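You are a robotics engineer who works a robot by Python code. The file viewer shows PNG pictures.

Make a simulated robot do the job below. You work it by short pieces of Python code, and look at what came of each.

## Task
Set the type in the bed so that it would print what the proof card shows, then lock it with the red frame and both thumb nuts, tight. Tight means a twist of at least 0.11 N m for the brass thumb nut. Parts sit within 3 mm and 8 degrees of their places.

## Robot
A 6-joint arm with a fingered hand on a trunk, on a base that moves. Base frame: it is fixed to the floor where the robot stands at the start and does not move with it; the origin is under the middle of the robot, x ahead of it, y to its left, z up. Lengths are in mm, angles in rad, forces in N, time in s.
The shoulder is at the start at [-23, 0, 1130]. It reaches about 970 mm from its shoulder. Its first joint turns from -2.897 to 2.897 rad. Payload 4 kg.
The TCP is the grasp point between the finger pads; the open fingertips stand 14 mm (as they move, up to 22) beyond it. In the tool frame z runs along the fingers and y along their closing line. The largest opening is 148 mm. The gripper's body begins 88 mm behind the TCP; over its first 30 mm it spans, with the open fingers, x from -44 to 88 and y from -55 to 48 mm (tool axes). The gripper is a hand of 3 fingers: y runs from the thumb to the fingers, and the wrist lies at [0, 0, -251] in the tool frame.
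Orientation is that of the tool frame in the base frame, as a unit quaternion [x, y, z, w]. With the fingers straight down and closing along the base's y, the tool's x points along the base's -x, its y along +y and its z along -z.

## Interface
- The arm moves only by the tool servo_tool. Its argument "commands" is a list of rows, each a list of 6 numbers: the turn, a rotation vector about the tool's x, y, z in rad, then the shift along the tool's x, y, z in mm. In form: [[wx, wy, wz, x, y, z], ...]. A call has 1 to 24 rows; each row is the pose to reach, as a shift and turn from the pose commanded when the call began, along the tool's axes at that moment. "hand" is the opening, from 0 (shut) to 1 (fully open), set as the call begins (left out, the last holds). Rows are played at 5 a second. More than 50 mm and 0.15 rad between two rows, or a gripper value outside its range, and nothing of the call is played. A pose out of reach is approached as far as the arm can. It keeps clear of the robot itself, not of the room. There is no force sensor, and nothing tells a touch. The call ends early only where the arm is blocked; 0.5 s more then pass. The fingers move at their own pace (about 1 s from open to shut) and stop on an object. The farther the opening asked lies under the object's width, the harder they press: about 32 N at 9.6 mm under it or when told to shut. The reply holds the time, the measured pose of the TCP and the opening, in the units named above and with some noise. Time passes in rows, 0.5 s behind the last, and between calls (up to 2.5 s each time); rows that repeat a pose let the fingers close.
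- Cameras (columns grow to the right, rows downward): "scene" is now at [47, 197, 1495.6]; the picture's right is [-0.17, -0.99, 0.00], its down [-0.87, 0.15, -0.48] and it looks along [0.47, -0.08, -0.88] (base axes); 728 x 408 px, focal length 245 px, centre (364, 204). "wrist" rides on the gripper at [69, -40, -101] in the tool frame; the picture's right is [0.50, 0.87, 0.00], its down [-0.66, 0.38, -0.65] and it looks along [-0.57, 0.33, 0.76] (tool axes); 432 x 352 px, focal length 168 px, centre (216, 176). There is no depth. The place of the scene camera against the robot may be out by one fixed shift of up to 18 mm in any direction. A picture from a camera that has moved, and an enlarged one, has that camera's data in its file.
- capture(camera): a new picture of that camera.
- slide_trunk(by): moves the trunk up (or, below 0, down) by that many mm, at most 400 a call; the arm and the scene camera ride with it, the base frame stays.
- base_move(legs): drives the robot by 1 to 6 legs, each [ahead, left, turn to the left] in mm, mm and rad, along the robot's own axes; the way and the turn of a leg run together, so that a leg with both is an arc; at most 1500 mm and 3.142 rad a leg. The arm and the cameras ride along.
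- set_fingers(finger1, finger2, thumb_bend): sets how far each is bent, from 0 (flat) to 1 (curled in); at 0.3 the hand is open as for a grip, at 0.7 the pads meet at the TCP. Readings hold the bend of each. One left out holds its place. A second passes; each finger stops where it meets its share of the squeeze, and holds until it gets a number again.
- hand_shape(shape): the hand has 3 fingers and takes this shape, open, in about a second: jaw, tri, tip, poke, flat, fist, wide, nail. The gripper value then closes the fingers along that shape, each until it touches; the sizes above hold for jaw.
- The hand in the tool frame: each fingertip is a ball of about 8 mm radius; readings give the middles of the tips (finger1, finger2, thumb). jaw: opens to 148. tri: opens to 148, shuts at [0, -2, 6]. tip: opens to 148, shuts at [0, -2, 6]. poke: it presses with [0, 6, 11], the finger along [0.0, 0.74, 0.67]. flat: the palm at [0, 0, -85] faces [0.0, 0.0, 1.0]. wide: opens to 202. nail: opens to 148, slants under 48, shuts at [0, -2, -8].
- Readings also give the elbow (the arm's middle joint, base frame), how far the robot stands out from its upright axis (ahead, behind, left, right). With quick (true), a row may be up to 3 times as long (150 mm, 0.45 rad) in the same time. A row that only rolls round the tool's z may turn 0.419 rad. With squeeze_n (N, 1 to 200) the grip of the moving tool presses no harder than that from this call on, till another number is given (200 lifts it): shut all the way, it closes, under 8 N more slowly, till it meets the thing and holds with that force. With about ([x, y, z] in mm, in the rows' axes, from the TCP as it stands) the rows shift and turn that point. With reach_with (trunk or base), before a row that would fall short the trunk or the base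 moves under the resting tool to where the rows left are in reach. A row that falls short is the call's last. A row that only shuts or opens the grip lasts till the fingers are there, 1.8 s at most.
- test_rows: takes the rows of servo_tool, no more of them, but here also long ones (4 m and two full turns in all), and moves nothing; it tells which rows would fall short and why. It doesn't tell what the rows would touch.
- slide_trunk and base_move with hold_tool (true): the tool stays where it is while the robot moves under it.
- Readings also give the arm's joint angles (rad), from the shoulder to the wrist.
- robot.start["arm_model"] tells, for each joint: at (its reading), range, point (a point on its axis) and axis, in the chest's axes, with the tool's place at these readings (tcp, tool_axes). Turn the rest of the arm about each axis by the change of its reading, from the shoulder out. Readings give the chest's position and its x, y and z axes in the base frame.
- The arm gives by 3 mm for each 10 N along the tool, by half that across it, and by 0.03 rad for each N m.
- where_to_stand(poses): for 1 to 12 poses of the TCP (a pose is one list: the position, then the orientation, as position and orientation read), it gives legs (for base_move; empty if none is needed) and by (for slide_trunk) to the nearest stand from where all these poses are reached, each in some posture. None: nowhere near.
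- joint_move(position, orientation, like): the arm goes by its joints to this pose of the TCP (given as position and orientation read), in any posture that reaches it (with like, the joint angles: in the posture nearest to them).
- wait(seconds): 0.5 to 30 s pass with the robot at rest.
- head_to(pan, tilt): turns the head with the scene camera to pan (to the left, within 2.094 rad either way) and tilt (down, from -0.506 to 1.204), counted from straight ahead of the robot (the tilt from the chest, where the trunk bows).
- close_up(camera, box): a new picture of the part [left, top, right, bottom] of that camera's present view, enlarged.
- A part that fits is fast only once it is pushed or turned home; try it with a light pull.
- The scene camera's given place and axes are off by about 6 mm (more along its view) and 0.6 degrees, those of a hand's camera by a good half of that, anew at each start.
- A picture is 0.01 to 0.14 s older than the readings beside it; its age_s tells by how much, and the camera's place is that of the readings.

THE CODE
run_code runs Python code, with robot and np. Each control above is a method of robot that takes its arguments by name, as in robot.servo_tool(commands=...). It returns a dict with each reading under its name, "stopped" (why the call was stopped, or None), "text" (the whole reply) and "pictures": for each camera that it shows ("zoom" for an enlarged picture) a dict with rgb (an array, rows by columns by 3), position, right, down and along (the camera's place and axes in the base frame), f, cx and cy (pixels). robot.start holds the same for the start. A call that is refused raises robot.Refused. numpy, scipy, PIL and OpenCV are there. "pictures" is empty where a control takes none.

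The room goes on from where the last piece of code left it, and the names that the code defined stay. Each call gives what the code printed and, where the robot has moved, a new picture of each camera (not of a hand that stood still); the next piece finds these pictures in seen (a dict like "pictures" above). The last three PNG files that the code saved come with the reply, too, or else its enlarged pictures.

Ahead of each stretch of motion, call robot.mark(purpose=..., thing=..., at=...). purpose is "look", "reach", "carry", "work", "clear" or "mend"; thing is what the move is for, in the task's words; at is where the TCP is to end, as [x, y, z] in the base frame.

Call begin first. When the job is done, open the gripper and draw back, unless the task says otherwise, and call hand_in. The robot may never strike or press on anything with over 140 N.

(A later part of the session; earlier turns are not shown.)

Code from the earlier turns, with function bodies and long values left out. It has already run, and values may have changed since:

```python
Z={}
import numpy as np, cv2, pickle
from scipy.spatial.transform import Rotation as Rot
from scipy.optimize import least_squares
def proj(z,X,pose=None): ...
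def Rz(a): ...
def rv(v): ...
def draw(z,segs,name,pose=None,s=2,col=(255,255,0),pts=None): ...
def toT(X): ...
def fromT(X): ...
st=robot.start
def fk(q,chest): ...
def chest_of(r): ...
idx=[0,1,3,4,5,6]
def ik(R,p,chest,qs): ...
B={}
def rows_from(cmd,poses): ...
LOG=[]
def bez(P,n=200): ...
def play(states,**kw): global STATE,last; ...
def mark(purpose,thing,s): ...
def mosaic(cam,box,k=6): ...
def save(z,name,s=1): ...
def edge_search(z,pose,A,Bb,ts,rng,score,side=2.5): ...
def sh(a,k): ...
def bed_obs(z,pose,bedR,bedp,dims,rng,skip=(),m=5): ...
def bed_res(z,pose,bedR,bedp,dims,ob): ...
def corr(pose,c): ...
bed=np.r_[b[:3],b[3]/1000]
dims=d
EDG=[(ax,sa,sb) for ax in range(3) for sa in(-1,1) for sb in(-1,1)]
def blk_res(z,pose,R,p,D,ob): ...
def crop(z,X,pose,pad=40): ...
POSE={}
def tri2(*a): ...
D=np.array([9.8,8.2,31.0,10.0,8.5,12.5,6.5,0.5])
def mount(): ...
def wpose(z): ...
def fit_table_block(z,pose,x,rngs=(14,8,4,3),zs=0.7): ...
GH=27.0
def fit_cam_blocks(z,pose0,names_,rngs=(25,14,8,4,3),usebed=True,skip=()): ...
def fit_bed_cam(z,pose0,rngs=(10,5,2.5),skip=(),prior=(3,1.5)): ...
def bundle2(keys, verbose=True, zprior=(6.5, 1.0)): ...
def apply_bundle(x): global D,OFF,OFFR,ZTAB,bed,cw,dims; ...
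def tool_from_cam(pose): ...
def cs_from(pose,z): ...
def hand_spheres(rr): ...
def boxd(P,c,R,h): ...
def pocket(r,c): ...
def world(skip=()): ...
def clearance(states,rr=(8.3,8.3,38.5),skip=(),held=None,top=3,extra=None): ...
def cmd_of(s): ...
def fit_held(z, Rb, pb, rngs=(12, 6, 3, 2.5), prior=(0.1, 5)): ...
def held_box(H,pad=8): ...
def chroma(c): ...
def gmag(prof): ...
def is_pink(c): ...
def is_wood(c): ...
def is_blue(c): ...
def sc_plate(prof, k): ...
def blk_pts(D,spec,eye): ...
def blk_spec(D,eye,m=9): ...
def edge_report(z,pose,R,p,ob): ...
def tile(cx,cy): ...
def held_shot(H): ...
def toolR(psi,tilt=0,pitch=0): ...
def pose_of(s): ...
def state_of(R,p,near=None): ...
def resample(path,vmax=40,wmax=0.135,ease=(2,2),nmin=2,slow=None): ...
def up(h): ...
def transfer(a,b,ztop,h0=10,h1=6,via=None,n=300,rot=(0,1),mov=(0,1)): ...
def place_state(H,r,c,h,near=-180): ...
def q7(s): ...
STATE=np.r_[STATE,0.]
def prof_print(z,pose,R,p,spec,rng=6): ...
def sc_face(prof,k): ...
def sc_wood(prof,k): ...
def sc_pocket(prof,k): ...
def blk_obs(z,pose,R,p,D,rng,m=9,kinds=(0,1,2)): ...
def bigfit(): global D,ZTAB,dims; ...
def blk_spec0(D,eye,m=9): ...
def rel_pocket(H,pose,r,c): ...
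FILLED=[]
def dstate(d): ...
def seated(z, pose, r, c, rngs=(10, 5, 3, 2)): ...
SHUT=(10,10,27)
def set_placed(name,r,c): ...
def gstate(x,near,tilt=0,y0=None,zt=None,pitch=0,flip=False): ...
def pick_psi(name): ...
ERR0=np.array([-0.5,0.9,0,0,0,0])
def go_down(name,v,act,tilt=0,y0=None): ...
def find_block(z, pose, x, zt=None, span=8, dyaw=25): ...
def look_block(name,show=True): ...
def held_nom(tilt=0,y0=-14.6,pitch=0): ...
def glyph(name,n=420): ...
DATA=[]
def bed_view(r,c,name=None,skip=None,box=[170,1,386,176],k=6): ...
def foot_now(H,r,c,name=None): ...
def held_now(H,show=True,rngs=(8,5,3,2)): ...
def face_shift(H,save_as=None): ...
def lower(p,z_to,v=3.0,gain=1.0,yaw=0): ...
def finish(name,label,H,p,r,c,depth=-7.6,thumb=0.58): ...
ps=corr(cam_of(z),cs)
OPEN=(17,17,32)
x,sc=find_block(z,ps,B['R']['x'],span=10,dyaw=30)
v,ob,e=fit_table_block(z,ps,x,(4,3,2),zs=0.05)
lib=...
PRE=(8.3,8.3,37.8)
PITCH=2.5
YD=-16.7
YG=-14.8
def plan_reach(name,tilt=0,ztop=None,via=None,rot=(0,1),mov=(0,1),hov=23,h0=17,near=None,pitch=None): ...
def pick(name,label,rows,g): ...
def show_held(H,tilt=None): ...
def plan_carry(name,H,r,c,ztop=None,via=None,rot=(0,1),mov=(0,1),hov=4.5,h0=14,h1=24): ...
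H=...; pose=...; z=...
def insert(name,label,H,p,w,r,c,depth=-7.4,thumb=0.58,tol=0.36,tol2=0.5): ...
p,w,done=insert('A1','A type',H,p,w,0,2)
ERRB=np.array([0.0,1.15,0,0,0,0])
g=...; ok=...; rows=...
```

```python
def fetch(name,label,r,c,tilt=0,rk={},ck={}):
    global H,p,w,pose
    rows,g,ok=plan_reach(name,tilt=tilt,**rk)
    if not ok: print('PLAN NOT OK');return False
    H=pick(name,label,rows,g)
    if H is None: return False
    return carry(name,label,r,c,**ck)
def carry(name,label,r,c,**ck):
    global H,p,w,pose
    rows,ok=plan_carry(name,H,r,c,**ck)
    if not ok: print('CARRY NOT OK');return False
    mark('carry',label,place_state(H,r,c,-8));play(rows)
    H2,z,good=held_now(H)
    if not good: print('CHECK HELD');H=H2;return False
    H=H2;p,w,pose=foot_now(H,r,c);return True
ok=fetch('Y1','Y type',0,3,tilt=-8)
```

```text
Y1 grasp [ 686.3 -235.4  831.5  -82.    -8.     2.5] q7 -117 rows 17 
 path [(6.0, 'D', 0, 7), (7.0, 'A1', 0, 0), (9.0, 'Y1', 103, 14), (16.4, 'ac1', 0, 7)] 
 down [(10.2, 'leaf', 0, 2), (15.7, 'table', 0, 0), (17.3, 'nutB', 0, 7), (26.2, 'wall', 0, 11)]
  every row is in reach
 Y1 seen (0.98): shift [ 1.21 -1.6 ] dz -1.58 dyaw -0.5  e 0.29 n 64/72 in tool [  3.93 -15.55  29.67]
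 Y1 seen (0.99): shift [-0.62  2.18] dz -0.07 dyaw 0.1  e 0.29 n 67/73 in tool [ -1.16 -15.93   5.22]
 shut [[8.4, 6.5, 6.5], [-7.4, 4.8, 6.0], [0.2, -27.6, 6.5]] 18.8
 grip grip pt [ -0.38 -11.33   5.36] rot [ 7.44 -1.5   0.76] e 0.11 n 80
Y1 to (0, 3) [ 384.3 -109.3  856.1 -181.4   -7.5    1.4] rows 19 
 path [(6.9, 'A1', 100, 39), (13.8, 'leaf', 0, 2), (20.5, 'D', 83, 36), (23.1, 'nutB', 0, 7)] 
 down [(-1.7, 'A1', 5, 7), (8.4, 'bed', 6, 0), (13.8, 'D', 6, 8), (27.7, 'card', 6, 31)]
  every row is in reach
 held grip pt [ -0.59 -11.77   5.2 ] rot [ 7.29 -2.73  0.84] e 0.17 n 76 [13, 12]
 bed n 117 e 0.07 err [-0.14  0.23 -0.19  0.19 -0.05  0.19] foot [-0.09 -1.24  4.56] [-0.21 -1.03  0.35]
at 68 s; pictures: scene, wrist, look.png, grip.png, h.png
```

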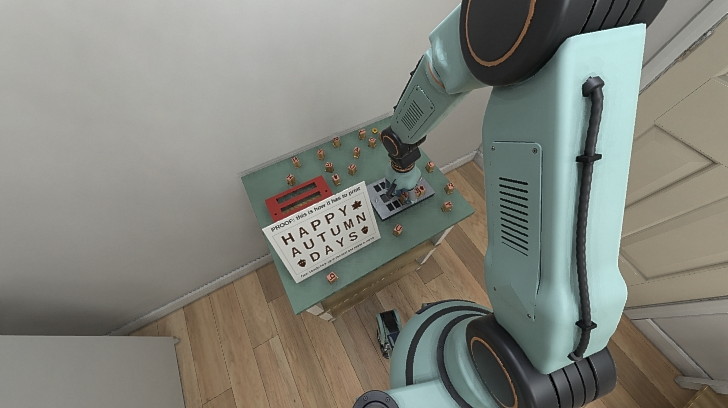

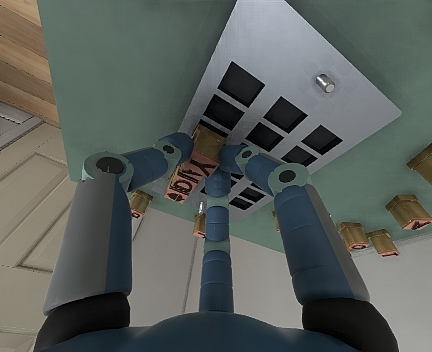

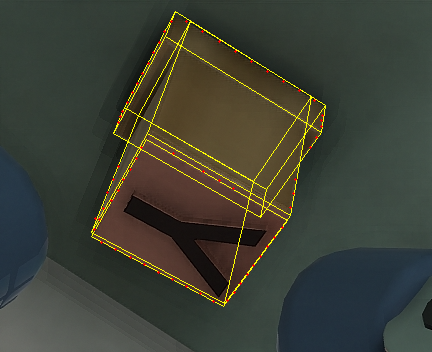

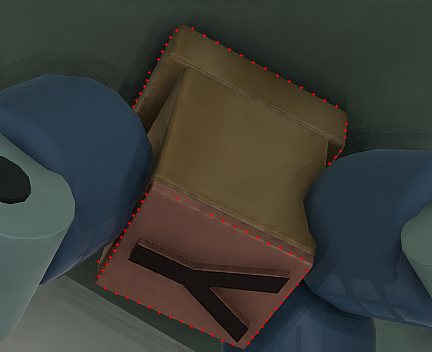

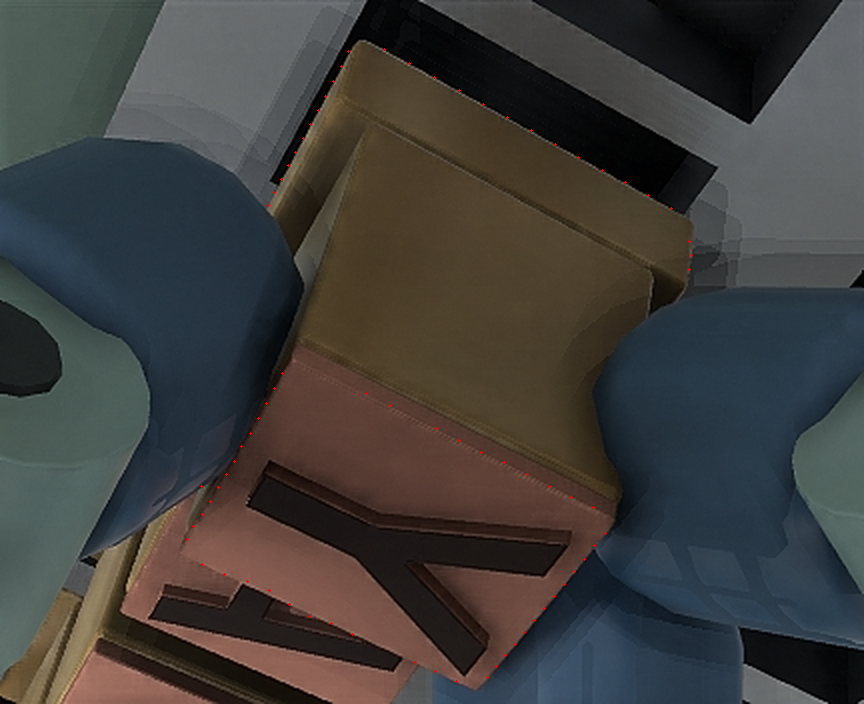

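```python
p,w,done=insert('Y1','Y type',H,p,w,0,3)
```

```text
bed n 111 e 0.07 err [-0.71  0.36  0.88  0.21 -0.05  0.19] foot [-0.57  0.12  2.57] [-0.21 -1.02  0.37]
NOT LINED UP
at 68 s; pictures: scene, wrist, 445_zoom.png, 446_zoom.png, 447_zoom.png
```

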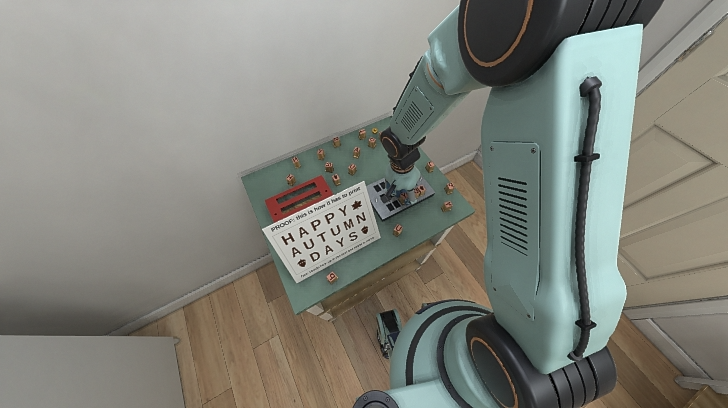

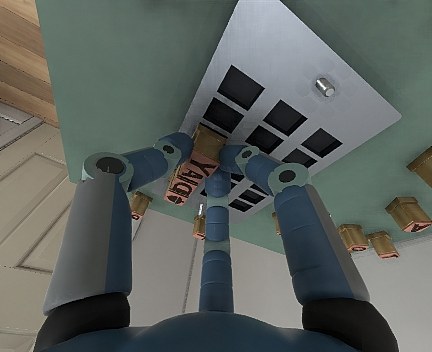

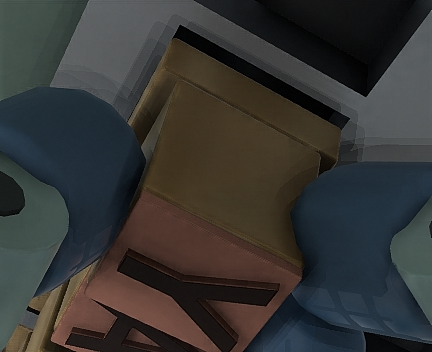

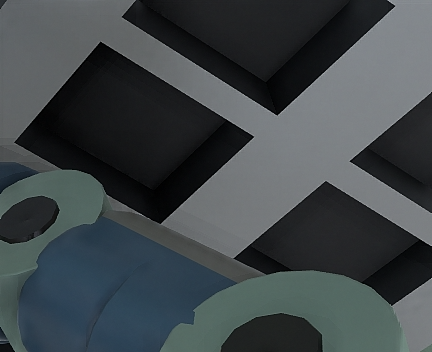

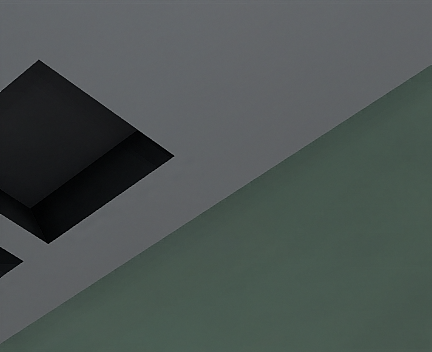

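```python
CH=chest_of(last)
def qof(s): return ik(*pose_of(s),CH,[0,0.55,0,2.05,0,0.4,-0.4])[0][idx]
prev=None
for i,S_,a_ in DATA:
    qc=qof(S_);qa=qof(a_);qp=qof(LOG[i-2][0])
    print(i,'cmd step',np.round((qc-qp)*1000,1),' err',np.round((qa-qc)*1000,1))
q=qof(STATE);J=[]
for j in range(6):
    qq=np.zeros(7);qq[idx]=q;R0,p0=fk(qq,CH);qq[idx[j]]+=1e-3;R1,p1=fk(qq,CH);J.append(toT(p1+R1@H[1]-p0-R0@H[1]))
print(np.array(J).T)
```

```text
16 cmd step [ 200.8  -72.5  324.5   90.  -267.4  991.7]  err [-0.9  0.9 -1.   3.6  1.7 -2.5]
17 cmd step [  0.3  16.4  -0.5   1.3 -15.9  -1.6]  err [-1.5  0.6 -1.6  3.2  2.4 -2. ]
18 cmd step [  0.2  12.6  -0.9   1.  -11.6  -1.2]  err [-2.  -2.   1.2  2.9  2.1 -1.2]
21 cmd step [ -74.9 -426.9  869.7   18.9 -479.8  138.5]  err [-3.5  1.1 -1.8 -4.2  5.3  5.9]
22 cmd step [ 0.6  7.4 -3.   0.2 -4.5 -0.8]  err [-3.6  1.5 -0.5 -3.6  4.   5.6]
23 cmd step [ 0.4  9.6 -2.6  0.2 -7.  -0.5]  err [-2.   0.9 -1.7 -3.3  5.5  3.7]
24 cmd step [ -0.8  12.5  -0.5  -0.1 -11.9   0.9]  err [-1.4 -0.4 -1.6 -2.9  6.6  2.7]
27 cmd step [-140.3 -757.8 1594.5 -401.3 -663.9 2218.7]  err [-1.3  1.3 -1.7 -0.9  3.6 -1.6]
28 cmd step [-2.8  7.4 -0.2 -6.4 -6.2  9.6]  err [-1.4 -2.2  0.6 -0.2  4.7 -2.6]
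[[-0.13 -0.3  -0.57 -0.01 -0.28  0.  ]
 [-0.43  0.07  0.12  0.12 -0.04  0.01]
 [-0.   -0.41 -0.15 -0.01  0.02 -0.  ]]
at 68 s; pictures: none, as the robot has not moved
```

```python
def enter(name,label,H,bias,z_now,r,c,depth=-7.4,thumb=0.58):
    lower([-bias[0],-bias[1],z_now],-2.6,v=2.0);p,w,pose=foot_now(H,r,c);d,n_=face_shift(H,'h');print(' face moved',d,n_)
    if np.linalg.norm(d)>0.5 or p[2]>-1.5 or n_<25: print('NOT IN');return p,w,False
    return p,w,finish(name,label,H,p,r,c,depth,thumb)
p,w,done=enter('Y1','Y type',H,(0.25,-0.05),1.8,0,3)
```

```text
bed n 104 e 0.09 err [-0.56  0.47  0.47  0.21 -0.01  0.17] foot [-0.17  0.2  -2.24] [-0.17 -1.04  0.38]
 face moved [0.02 0.34] 40
 open [[14.7, 9.4, 6.3], [-14.5, 7.6, 5.3], [-0.3, -33.4, 5.9]] [0.65, 0.65, 0.56]
 bed n 92 e 0.08 err [ 0.27  1.29  0.46  0.2  -0.07  0.17] foot [ 0.73  0.9  -7.41] [-0.23 -1.04  0.36]
 seated [-0.17  0.2  -0.62 -0.31  0.01 -8.41] 48 0.11
at 71 s; pictures: scene, wrist, h.png, rel.png
```

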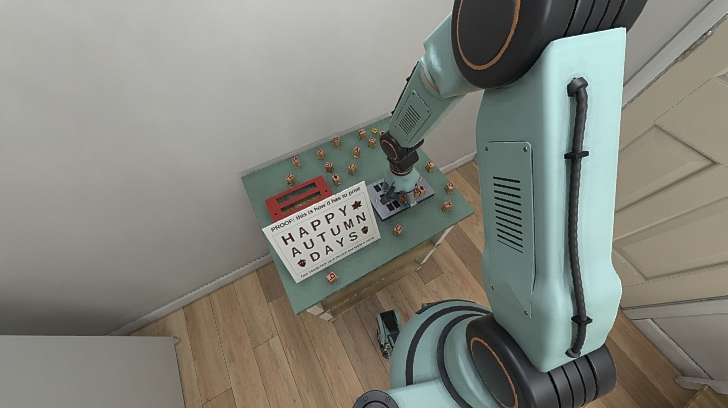

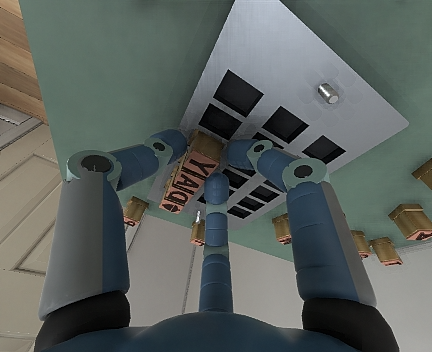

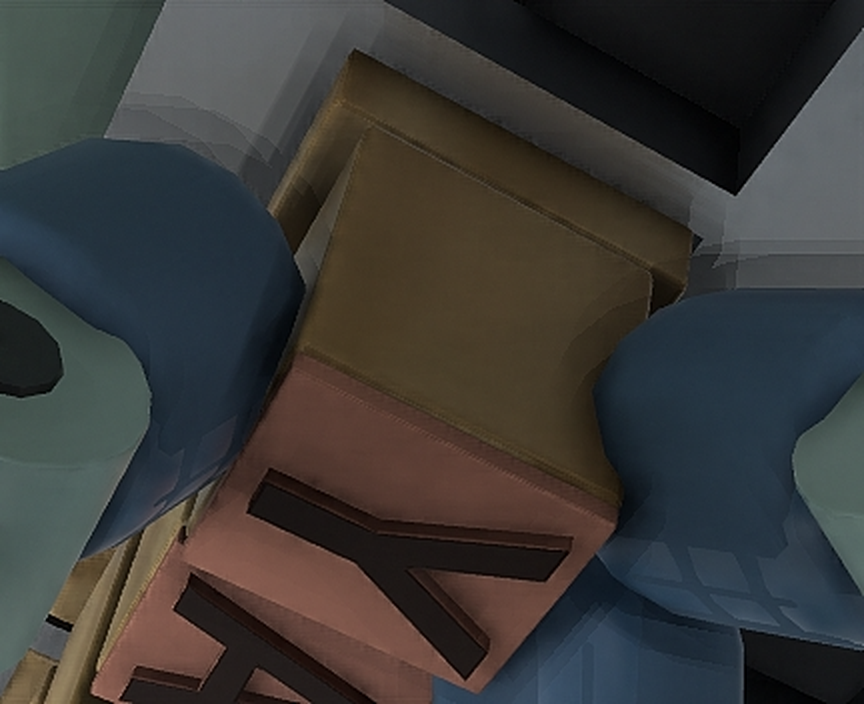

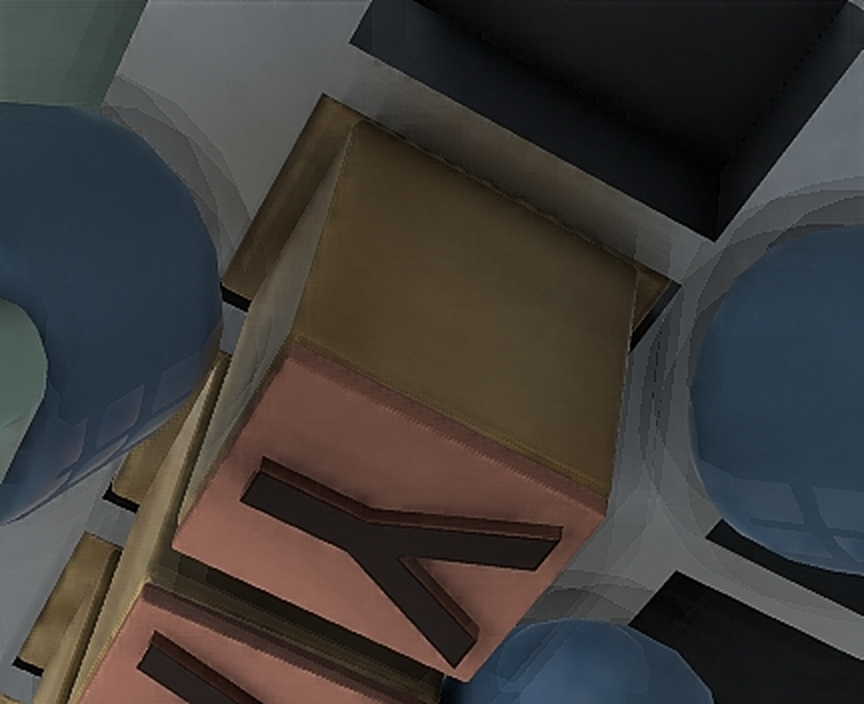

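```python
lib=r'''
def sc_rim(prof,k):
    i=sh(prof,-k);o=sh(prof,k)
    grey=(i[...,2]>=i[...,1]*0.985)&(i[...,0]>i[...,2]*0.8)&(i[...,0]<i[...,2]*1.04)&(i.mean(2)>40)
    green=(o[...,1]>o[...,0]*1.1)&(o[...,1]>o[...,2]*1.03);dark=(o.mean(2)<0.6*i.mean(2))&~is_blue(o)&(o[...,0]<o[...,2]*1.15+3)
    return gmag(prof),grey&(green|dark)
def rim_edges(RIM):
    C=[np.array([RIM[0],RIM[2],0]),np.array([RIM[0],RIM[3],0]),np.array([RIM[1],RIM[3],0]),np.array([RIM[1],RIM[2],0])]
    return np.array(C),np.roll(C,-1,0)
def rim_obs(z,pose,rng,m=40,RIM_=None):
    A,Bb=rim_edges(RIM if RIM_ is None else RIM_);e=np.repeat(np.arange(4),m);ts=np.tile(np.linspace(0.05,0.95,m),4);R=Rz(bed[3])
    f,n,st=edge_search(z,pose,A[e]@R.T+bed[:3],Bb[e]@R.T+bed[:3],ts,rng,sc_rim,side=3.5);k=st>6
    return dict(e=e[k],t=ts[k],f=f[k],n=n[k])
def rim_res(z,pose,ob,RIM_=None):
    A,Bb=rim_edges(RIM if RIM_ is None else RIM_);X=A[ob['e']]+(Bb-A)[ob['e']]*ob['t'][:,None]
    if not len(X): return np.zeros(0)
    return ((proj(z,X@Rz(bed[3]).T+bed[:3],pose)-ob['f'])*ob['n']).sum(1)
'''
open('lib13.py','w').write(lib);exec(lib)
RIM=np.array([64.8,-64.8,101,-101.])
z,pose,n_,e=bed_view(0,3,'m11',box=[150,1,432,176])
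for k in['m1','m2','m3','m4','m5','m9','m11','s0']:
    R_=RIM.copy()
    for rng in(10,3):
        ob=rim_obs(Z[k],POSE[k],rng,RIM_=R_);s=least_squares(lambda x:np.r_[rim_res(Z[k],POSE[k],ob,x),(x-RIM)*0.01],R_,loss='soft_l1',f_scale=0.3);R_=s.x
    print(k,R_,np.bincount(ob['e'],minlength=4),np.median(np.abs(s.fun)).round(2))
draw(Z['m11'],[],'bv',POSE['m11'],s=1,pts=rim_obs(Z['m11'],POSE['m11'],6)['f'])
for t in(-5,-8,-10):
    rows,g,ok=plan_reach('S',tilt=t);Hn=held_nom(t,-11.3,1);print(ok,clearance([place_state(Hn,0,4,d) for d in(35,20,0,-7)],SHUT,skip=('S','table'),top=4))
```

```text
m1 [  65.01  -65.03  100.   -100.01] [34 26 31 13] 0.02
m2 [  65.02  -65.03  100.   -100.  ] [35 27 26 39] 0.02
m3 [ 65.03 -65.13 100.06 -99.99] [22  7 23 37] 0.02
m4 [  65.02  -65.1   100.02 -100.  ] [29 28 21 40] 0.02
m5 [ 64.97 -64.98 102.34 -99.99] [27 23 22  0] 0.04
m9 [ 64.98 -64.97 101.05 -99.96] [16  3 18  0] 0.02
m11 [  64.99  -64.97  100.09 -101.01] [11  0 16 16] 0.03
s0 [  65.04  -65.09  100.09 -100.01] [38 40 40 23] 0.03
S grasp [701.1 -20.3 831.5 -93.4  -5.    2.5] q7 -88 rows 16 
 path [(-0.6, 'wall', 100, 11), (5.0, 'Y1', 0, 0), (5.7, 'A1', 0, 7), (9.0, 'S', 103, 14)] 
 down [(3.5, 'wall', 0, 11), (16.1, 'table', 0, 0), (18.4, 'Y2', 0, 2), (48.3, 'R', 0, 4)]
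  every row is in reach
False [(-1.7, 'Y1', 3, 7), (9.6, 'bed', 3, 0), (13.5, 'A1', 3, 8), (20.5, 'card', 3, 31)]
S grasp [700.8 -20.3 831.5 -93.4  -8.    2.5] q7 -88 rows 16 
 path [(2.3, 'wall', 100, 11), (5.0, 'Y1', 0, 0), (5.7, 'A1', 0, 7), (9.0, 'S', 103, 14)] 
 down [(6.4, 'wall', 0, 11), (15.7, 'table', 0, 0), (18.1, 'Y2', 0, 2), (45.4, 'R', 0, 4)]
  every row is in reach
False [(-1.6, 'Y1', 3, 7), (9.1, 'bed', 3, 0), (14.1, 'A1', 3, 8), (16.5, 'card', 3, 31)]
S grasp [700.6 -20.3 831.5 -93.4 -10.    2.5] q7 -88 rows 16 
 path [(4.3, 'wall', 100, 11), (5.0, 'Y1', 0, 0), (5.7, 'A1', 0, 7), (9.0, 'S', 103, 14)] 
 down [(8.4, 'wall', 0, 11), (15.4, 'table', 0, 0), (17.9, 'Y2', 0, 2), (43.5, 'R', 0, 4)]
  every row is in reach
True [(-1.6, 'Y1', 3, 7), (8.8, 'bed', 3, 0), (14.2, 'card', 3, 31), (14.6, 'A1', 3, 8)]
at 71 s; pictures: scene, wrist, bv.png
```

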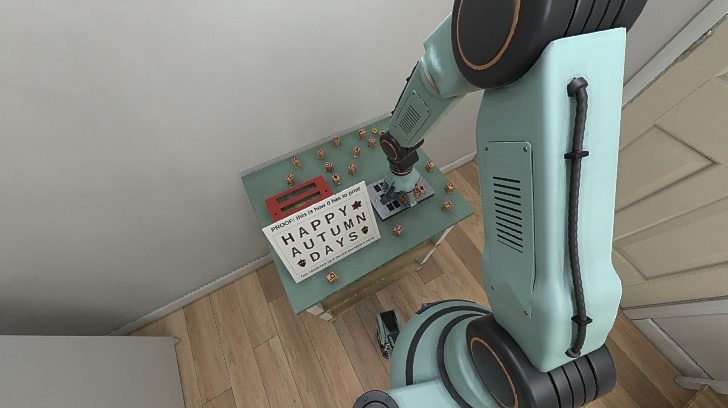

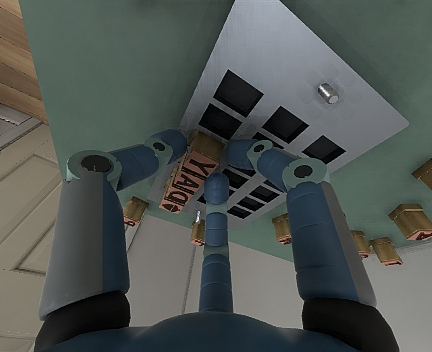

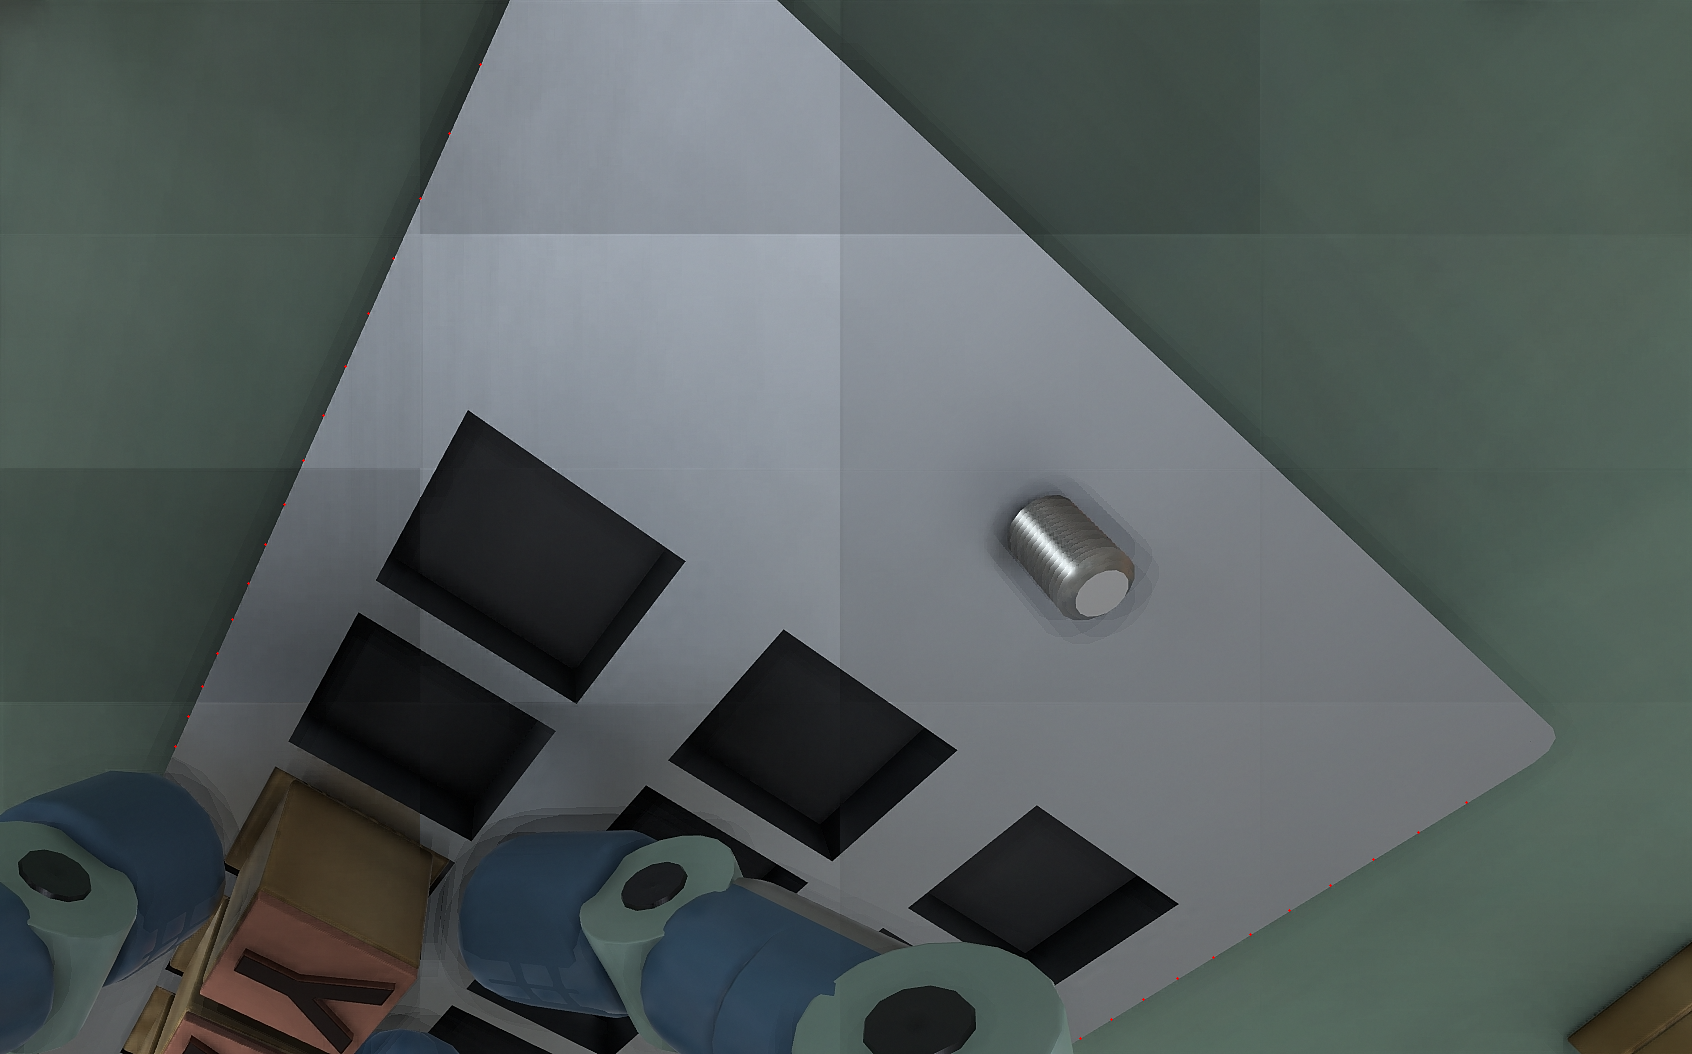

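```python
RIM=np.array([65.0,-65.0,100,-100.])
lib=r'''
def fit_bed_cam(z,pose0,rngs=(10,5,2.5),skip=(),prior=(3,1.5)):
    c=np.zeros(6)
    for rng in rngs:
        ob=bed_obs(z,corr(pose0,c),Rz(bed[3]),bed[:3],dims,rng,skip,m=7);o2=rim_obs(z,corr(pose0,c),rng,m=60)
        s=least_squares(lambda c:np.r_[bed_res(z,corr(pose0,c),Rz(bed[3]),bed[:3],dims,ob)/0.3,rim_res(z,corr(pose0,c),o2)/0.3,c[:3]/prior[0],c[3:]/prior[1]],c,loss='cauchy' if rng<5 else 'soft_l1');c=s.x
    ob['nr']=len(o2['e']);ob['sd']=np.sqrt(np.diag(np.linalg.inv(s.jac.T@s.jac)))
    return c,ob,np.median(np.abs(s.fun))*0.3
def bed_view(r,c,name=None,skip=None,box=[150,1,366,176],k=6):
    z=mosaic('wrist',box,k=k)
    sk=list(FILLED)+[(r,c)] if skip is None else skip
    cc,ob,e=fit_bed_cam(z,wpose(z),(20,10,4,2.5),skip=sk,prior=(10,5))
    pose=corr(wpose(z),cc)
    if name: Z[name]=z;POSE[name]=pose
    if max(ob['sd'][3:])>0.12: print(' weak bed fit',ob['sd'])
    return z,pose,len(ob['e'])+ob['nr'],e
'''
open('lib14.py','w').write(lib);exec(lib)
zc,_=crop(Z['m1'],[fromT([755,-1150,95])],POSE['m1'],70);save(zc,'c1',6);print(_)
X,e=tri2(('g3',637,232,2),('m1',796,790,1));print(toT(X),e)
z=Z['m1']
for xw,h in[(750,110),(755,100),(760,88),(765,78)]:
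    print(xw,proj(Z['g3'],fromT([xw,-1139-(xw-740),h]),POSE['g3'])*2,(proj(z,fromT([xw,-1139-(xw-740),h]),POSE['m1'])-_)*6)
```

```text
[726 720]
[  768.55 -1181.84    65.27] [np.float64(2.2888230215053396), np.float64(2.288823021505072)]
750 [[646.25 226.6 ]] [[407.03 449.15]]
755 [[640.22 229.07]] [[415.65 440.78]]
760 [[632.97 233.67]] [[424.58 428.43]]
765 [[627.11 236.06]] [[432.91 420.37]]
at 71 s; pictures: c1.png
```

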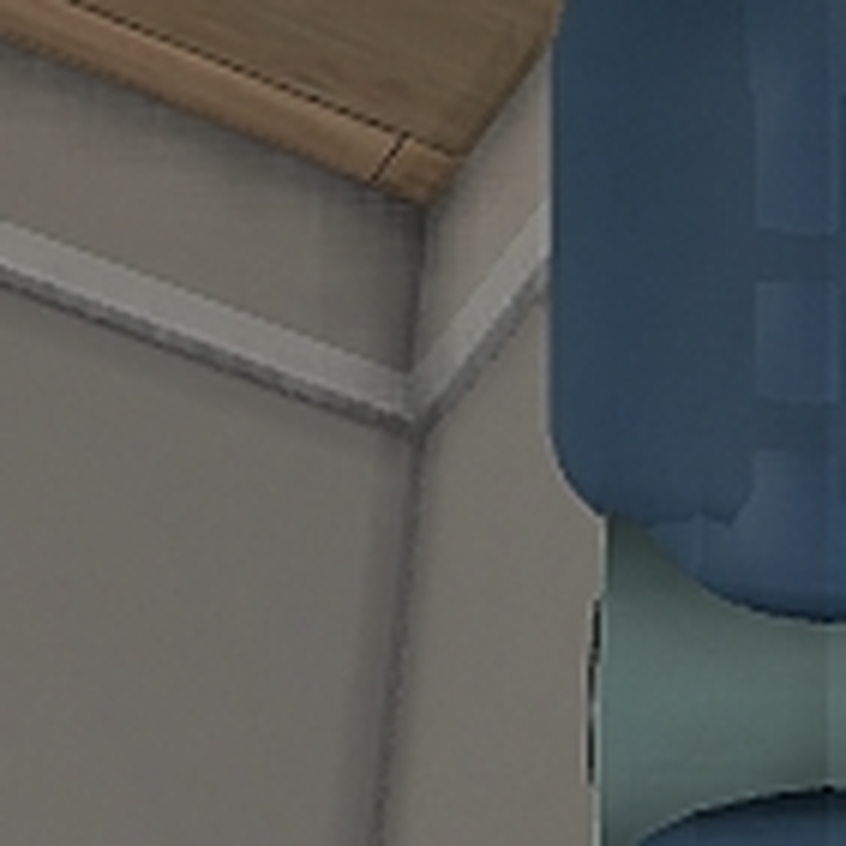

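```python
ERRB=np.array([-0.1,0.8,0,0,0,0])
ok=fetch('S','S type',0,4,tilt=-10,rk=dict(pitch=2.0))
```

```text
S grasp [700.6 -20.4 831.6 -93.4 -10.    2. ] q7 -88 rows 16 
 path [(4.3, 'wall', 100, 11), (5.0, 'Y1', 0, 0), (5.7, 'A1', 0, 7), (8.8, 'S', 103, 14)] 
 down [(8.4, 'wall', 0, 11), (15.6, 'table', 0, 0), (18.1, 'Y2', 0, 2), (43.9, 'R', 0, 4)]
  every row is in reach
 S seen (0.98): shift [ 2.09 -0.75] dz -0.40 dyaw -0.4  e 0.17 n 62/73 in tool [  3.17 -16.37  29.17]
 S seen (0.98): shift [-0.56  0.68] dz -0.71 dyaw -0.1  e 0.33 n 62/73 in tool [  0.31 -14.75   5.37]
 shut [[6.9, 5.6, 6.3], [-7.4, 5.8, 6.7], [0.1, -26.1, 6.7]] 19.1
 grip grip pt [  1.39 -11.21   4.57] rot [ 7.64  0.05 -0.38] e 0.31 n 78
S to (0, 4) [ 384.3  -87.9  855.9 -180.1   -7.6   -0. ] rows 17 
 path [(2.4, 'card', 66, 31), (6.4, 'wall', 0, 11), (7.0, 'Y1', 100, 39), (22.1, 'Y2', 0, 2)] 
 down [(-2.4, 'Y1', 5, 7), (8.2, 'bed', 6, 0), (12.6, 'A1', 6, 8), (18.8, 'card', 6, 31)]
  every row is in reach
CARRY NOT OK
at 79 s; pictures: scene, wrist, look.png, grip.png
```

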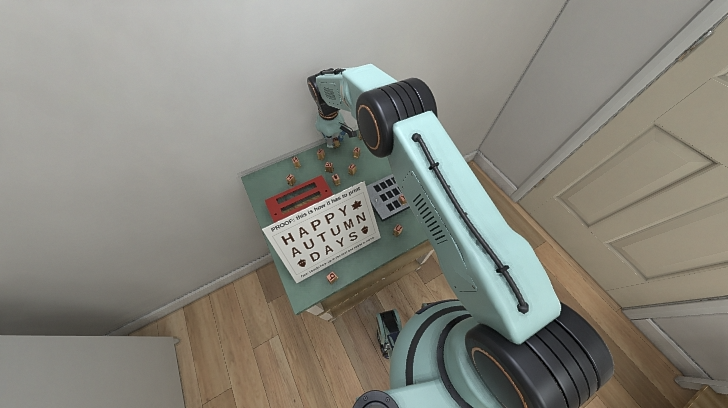

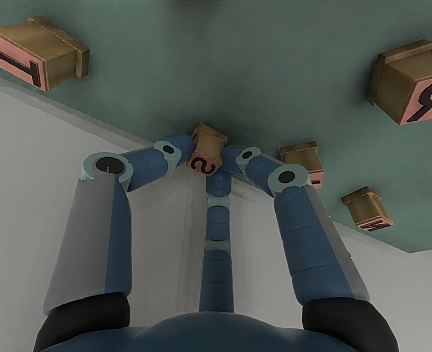

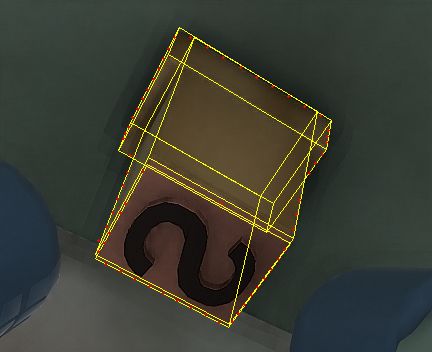

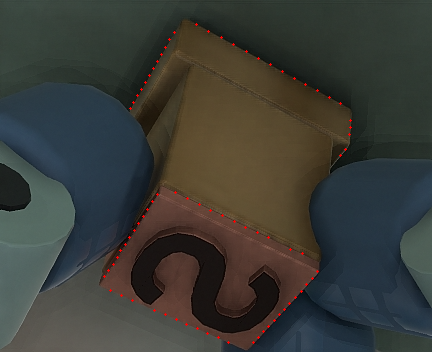

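```python
lib=r'''
def sub(ob,keep):
    keep=np.array(keep,bool);return dict(S=[s for s,k in zip(ob['S'],keep) if k],f=ob['f'][keep],n=ob['n'][keep],tot=ob['tot'])
def fit_held(z,Rb,pb,rngs=(12,6,3,2.5),prior=(0.03,2.5)):
    pose=mount();ctr=np.array([0,0,20.]);near=EDG.index((0,1,1))
    def P(c):
        R=Rb@rv(c[:3]);return R,pb+Rb@ctr+c[3:]-R@ctr
    best=None
    for mode in(0,1):
        c=np.zeros(6)
        for rng in tuple(rngs)+(2,):
            ob=blk_obs(z,pose,*P(c),D,rng,m=13)
            if rng>3 and mode==0: ob=sub(ob,[s[:2]!=(2,near) for s in ob['S']])
            s=least_squares(lambda c:np.r_[blk_res(z,pose,*P(c),D,ob)/0.3,c[:3]/prior[0],c[3:]/prior[1]],c,loss='soft_l1' if rng>3 else 'cauchy',x_scale=[.05]*3+[1]*3);c=s.x
        r=blk_res(z,pose,*P(c),D,ob);score=np.exp(-(r/0.4)**2).sum()
        if best is None or score>best[0]: best=(score,P(c),ob,np.median(np.abs(r)),np.sqrt(np.diag(np.linalg.inv(s.jac.T@s.jac))))
    return best[1:]
'''
open('lib15.py','w').write(lib);exec(lib)
H,z,good=held_now(held_nom(-10,-11.3,0),rngs=(14,8,5,3));print(good)
for kw in(dict(rot=(0.25,1),via=(0,-25)),dict(rot=(0.3,1),mov=(0,0.8),via=(0,-25))):
    rows,ok=plan_carry('S',H,0,4,**kw)
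```

```text
held grip pt [  0.49 -11.12   5.2 ] rot [ 9.54  0.08 -0.26] e 0.07 n 76 [13, 12]
True
S to (0, 4) [ 384.2  -86.8  856.4 -180.3   -9.5   -0.1] rows 19 
 path [(6.4, 'wall', 0, 11), (6.9, 'Y1', 100, 39), (22.1, 'Y2', 0, 2), (25.8, 'A1', 85, 36)] 
 down [(-2.1, 'Y1', 5, 7), (8.5, 'bed', 6, 0), (13.8, 'A1', 6, 8), (16.3, 'card', 6, 31)]
  every row is in reach
S to (0, 4) [ 384.2  -86.8  856.4 -180.3   -9.5   -0.1] rows 21 
 path [(6.4, 'wall', 0, 11), (6.9, 'Y1', 100, 39), (21.6, 'A1', 70, 36), (22.1, 'Y2', 0, 2)] 
 down [(-2.1, 'Y1', 5, 7), (8.5, 'bed', 6, 0), (13.8, 'A1', 6, 8), (16.3, 'card', 6, 31)]
  every row is in reach
at 79 s; pictures: scene, wrist, h.png
```

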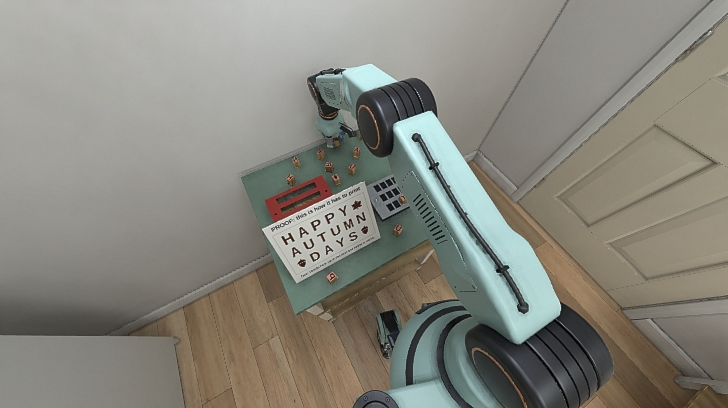

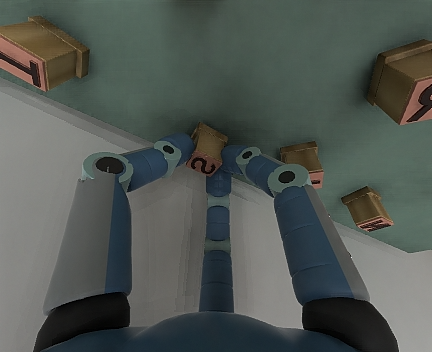

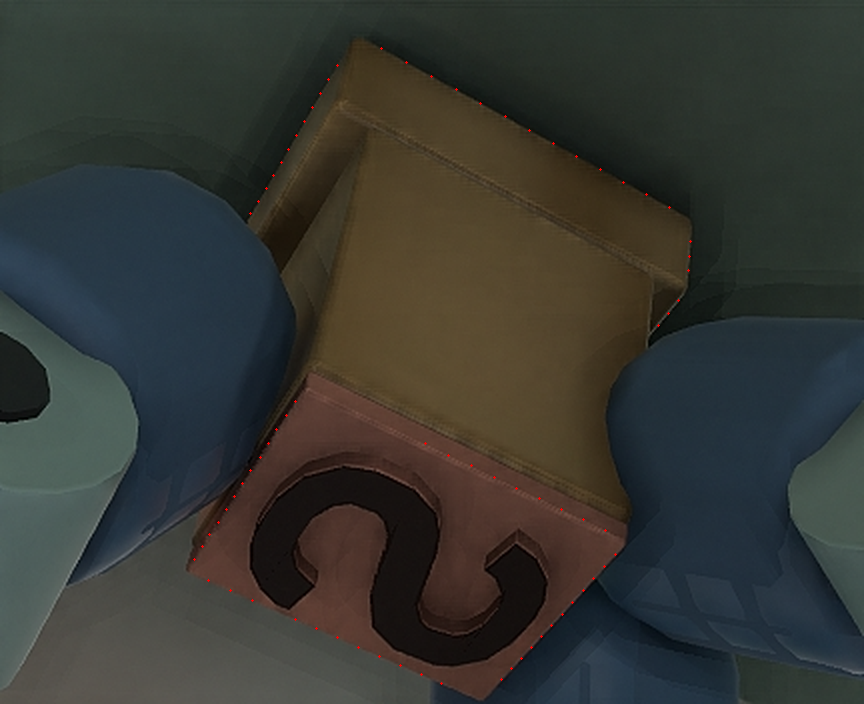

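```python
ok=carry('S','S type',0,4,rot=(0.25,1),via=(0,-25))
```

```text
S to (0, 4) [ 384.2  -86.8  856.4 -180.3   -9.5   -0.1] rows 19 
 path [(6.4, 'wall', 0, 11), (6.9, 'Y1', 100, 39), (22.1, 'Y2', 0, 2), (25.8, 'A1', 85, 36)] 
 down [(-2.1, 'Y1', 5, 7), (8.5, 'bed', 6, 0), (13.8, 'A1', 6, 8), (16.3, 'card', 6, 31)]
  every row is in reach
 held grip pt [  0.46 -11.57   5.18] rot [10.3  -0.58  0.34] e 0.12 n 77 [13, 13]
 bed n 185 e 0.05 err [-0.31  0.33  0.41 -0.01 -0.08  0.04] foot [-0.4  -0.19  4.94] [ 0.68 -0.57  0.64]
at 83 s; pictures: scene, wrist, h.png
```

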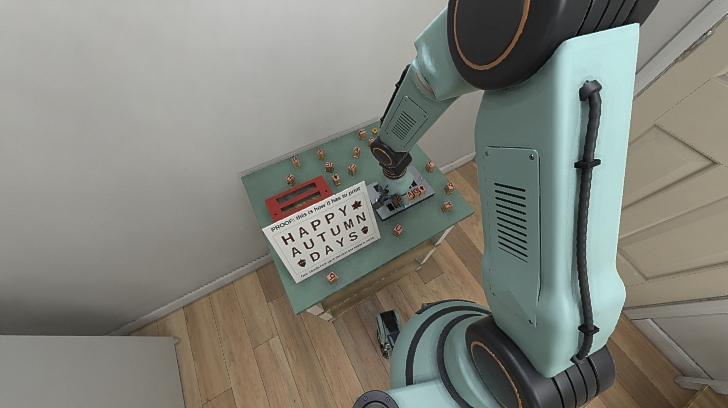

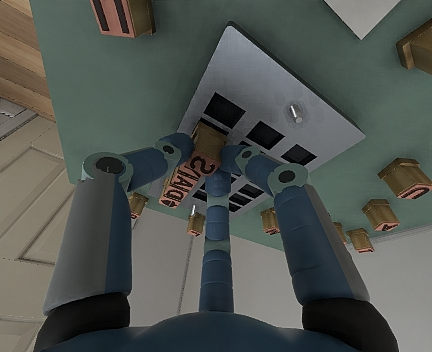

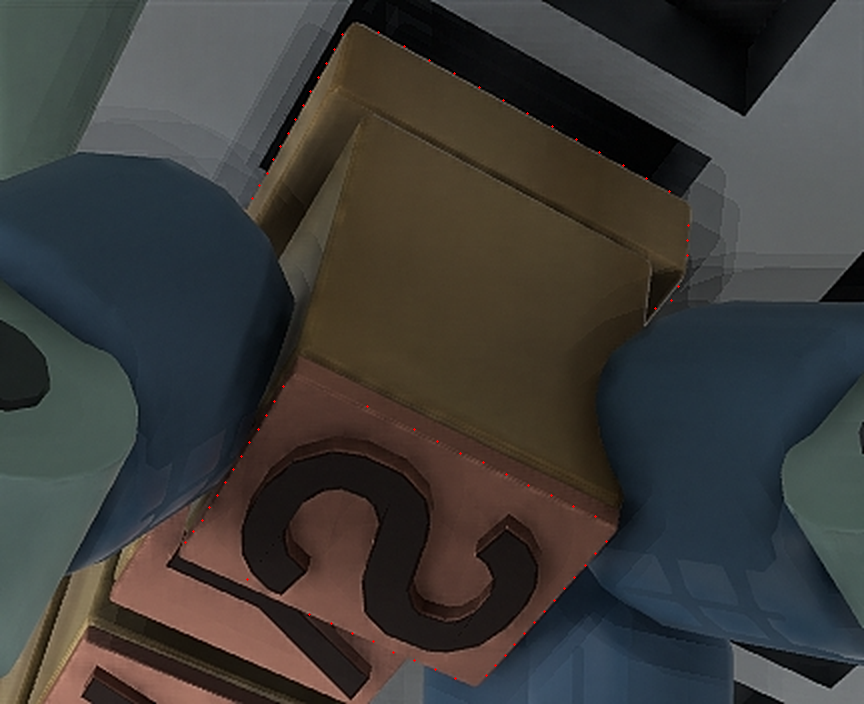

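```python
def enter(name,label,H,bias,z_now,r,c,depth=-7.4,thumb=0.58,yaw=0):
    lower([-bias[0],-bias[1],z_now],-2.6,v=2.0,yaw=yaw);p,w,pose=foot_now(H,r,c);d,n_=face_shift(H,'h');print(' face moved',d,n_)
    if np.linalg.norm(d)>0.5 or p[2]>-1.5 or n_<25: print('NOT IN');return p,w,False
    return p,w,finish(name,label,H,p,r,c,depth,thumb)
p,w,done=enter('S','S type',H,(0.3,0.03),4.6,0,4,yaw=0.4)
if done:
    for t in(0,4,8):
        rows,g,ok=plan_reach('ac2',tilt=t);Hn=held_nom(t,-11.3,1);print(ok,clearance([place_state(Hn,0,5,d) for d in(35,20,0,-7)],SHUT,skip=('ac2','table'),top=4))
```

```text
weak bed fit [1.02 0.32 0.26 0.05 0.13 0.03]
 bed n 159 e 0.04 err [ 0.02  0.75  0.47 -0.1  -0.08  0.04] foot [ 0.23  0.37 -2.19] [ 0.68 -0.57  0.15]
 face moved [-0.    0.02] 42
 open [[15.8, 9.6, 6.0], [-13.9, 9.0, 5.9], [-0.5, -33.1, 5.7]] [0.65, 0.65, 0.57]
 bed n 138 e 0.04 err [-0.33  0.2   0.4  -0.08 -0.08  0.04] foot [-0.22 -0.37 -7.47] [ 0.68 -0.57  0.17]
 seated [-0.03  0.02  0.82 -0.23  0.29 -8.12] 49 0.1
ac2 grasp [ 567.9   38.6  831.6 -179.1    0.     2.5] q7 2 rows 10 
 path [(-16.7, 'card', 39, 31), (4.0, 'S', 0, 0), (6.5, 'Y1', 0, 7), (9.0, 'ac2', 103, 14)] 
 down [(11.6, 'R', 0, 8), (11.9, 'frame', 0, 1), (16.8, 'table', 0, 0), (26.8, 'U1', 0, 9)]
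  every row is in reach
False [(-1.7, 'S', 3, 7), (10.4, 'bed', 3, 0), (11.7, 'Y1', 3, 9), (12.4, 'stud1', 3, 1)]
ac2 grasp [ 567.9   38.2  831.6 -179.1    4.     2.5] q7 0 rows 10 
 path [(-15.0, 'card', 38, 31), (4.0, 'S', 0, 0), (6.5, 'Y1', 0, 7), (9.0, 'ac2', 103, 14)] 
 down [(11.9, 'R', 0, 8), (13.0, 'frame', 0, 1), (16.2, 'table', 0, 7), (25.4, 'U1', 0, 9)]
  every row is in reach
False [(-1.7, 'S', 3, 7), (9.8, 'bed', 3, 7), (10.2, 'Y1', 3, 9), (13.3, 'stud1', 3, 1)]
ac2 grasp [ 567.9   37.8  831.5 -179.1    8.     2.5] q7 -1 rows 10 
 path [(-13.5, 'card', 38, 31), (4.0, 'S', 0, 0), (6.5, 'Y1', 0, 7), (9.0, 'ac2', 103, 14)] 
 down [(12.2, 'R', 0, 8), (14.2, 'frame', 0, 1), (15.7, 'table', 0, 7), (24.2, 'U1', 0, 9)]
  every row is in reach
False [(-1.7, 'S', 3, 7), (8.9, 'Y1', 3, 9), (9.1, 'bed', 3, 7), (14.3, 'stud1', 3, 1)]
at 86 s; pictures: scene, wrist, h.png, rel.png
```

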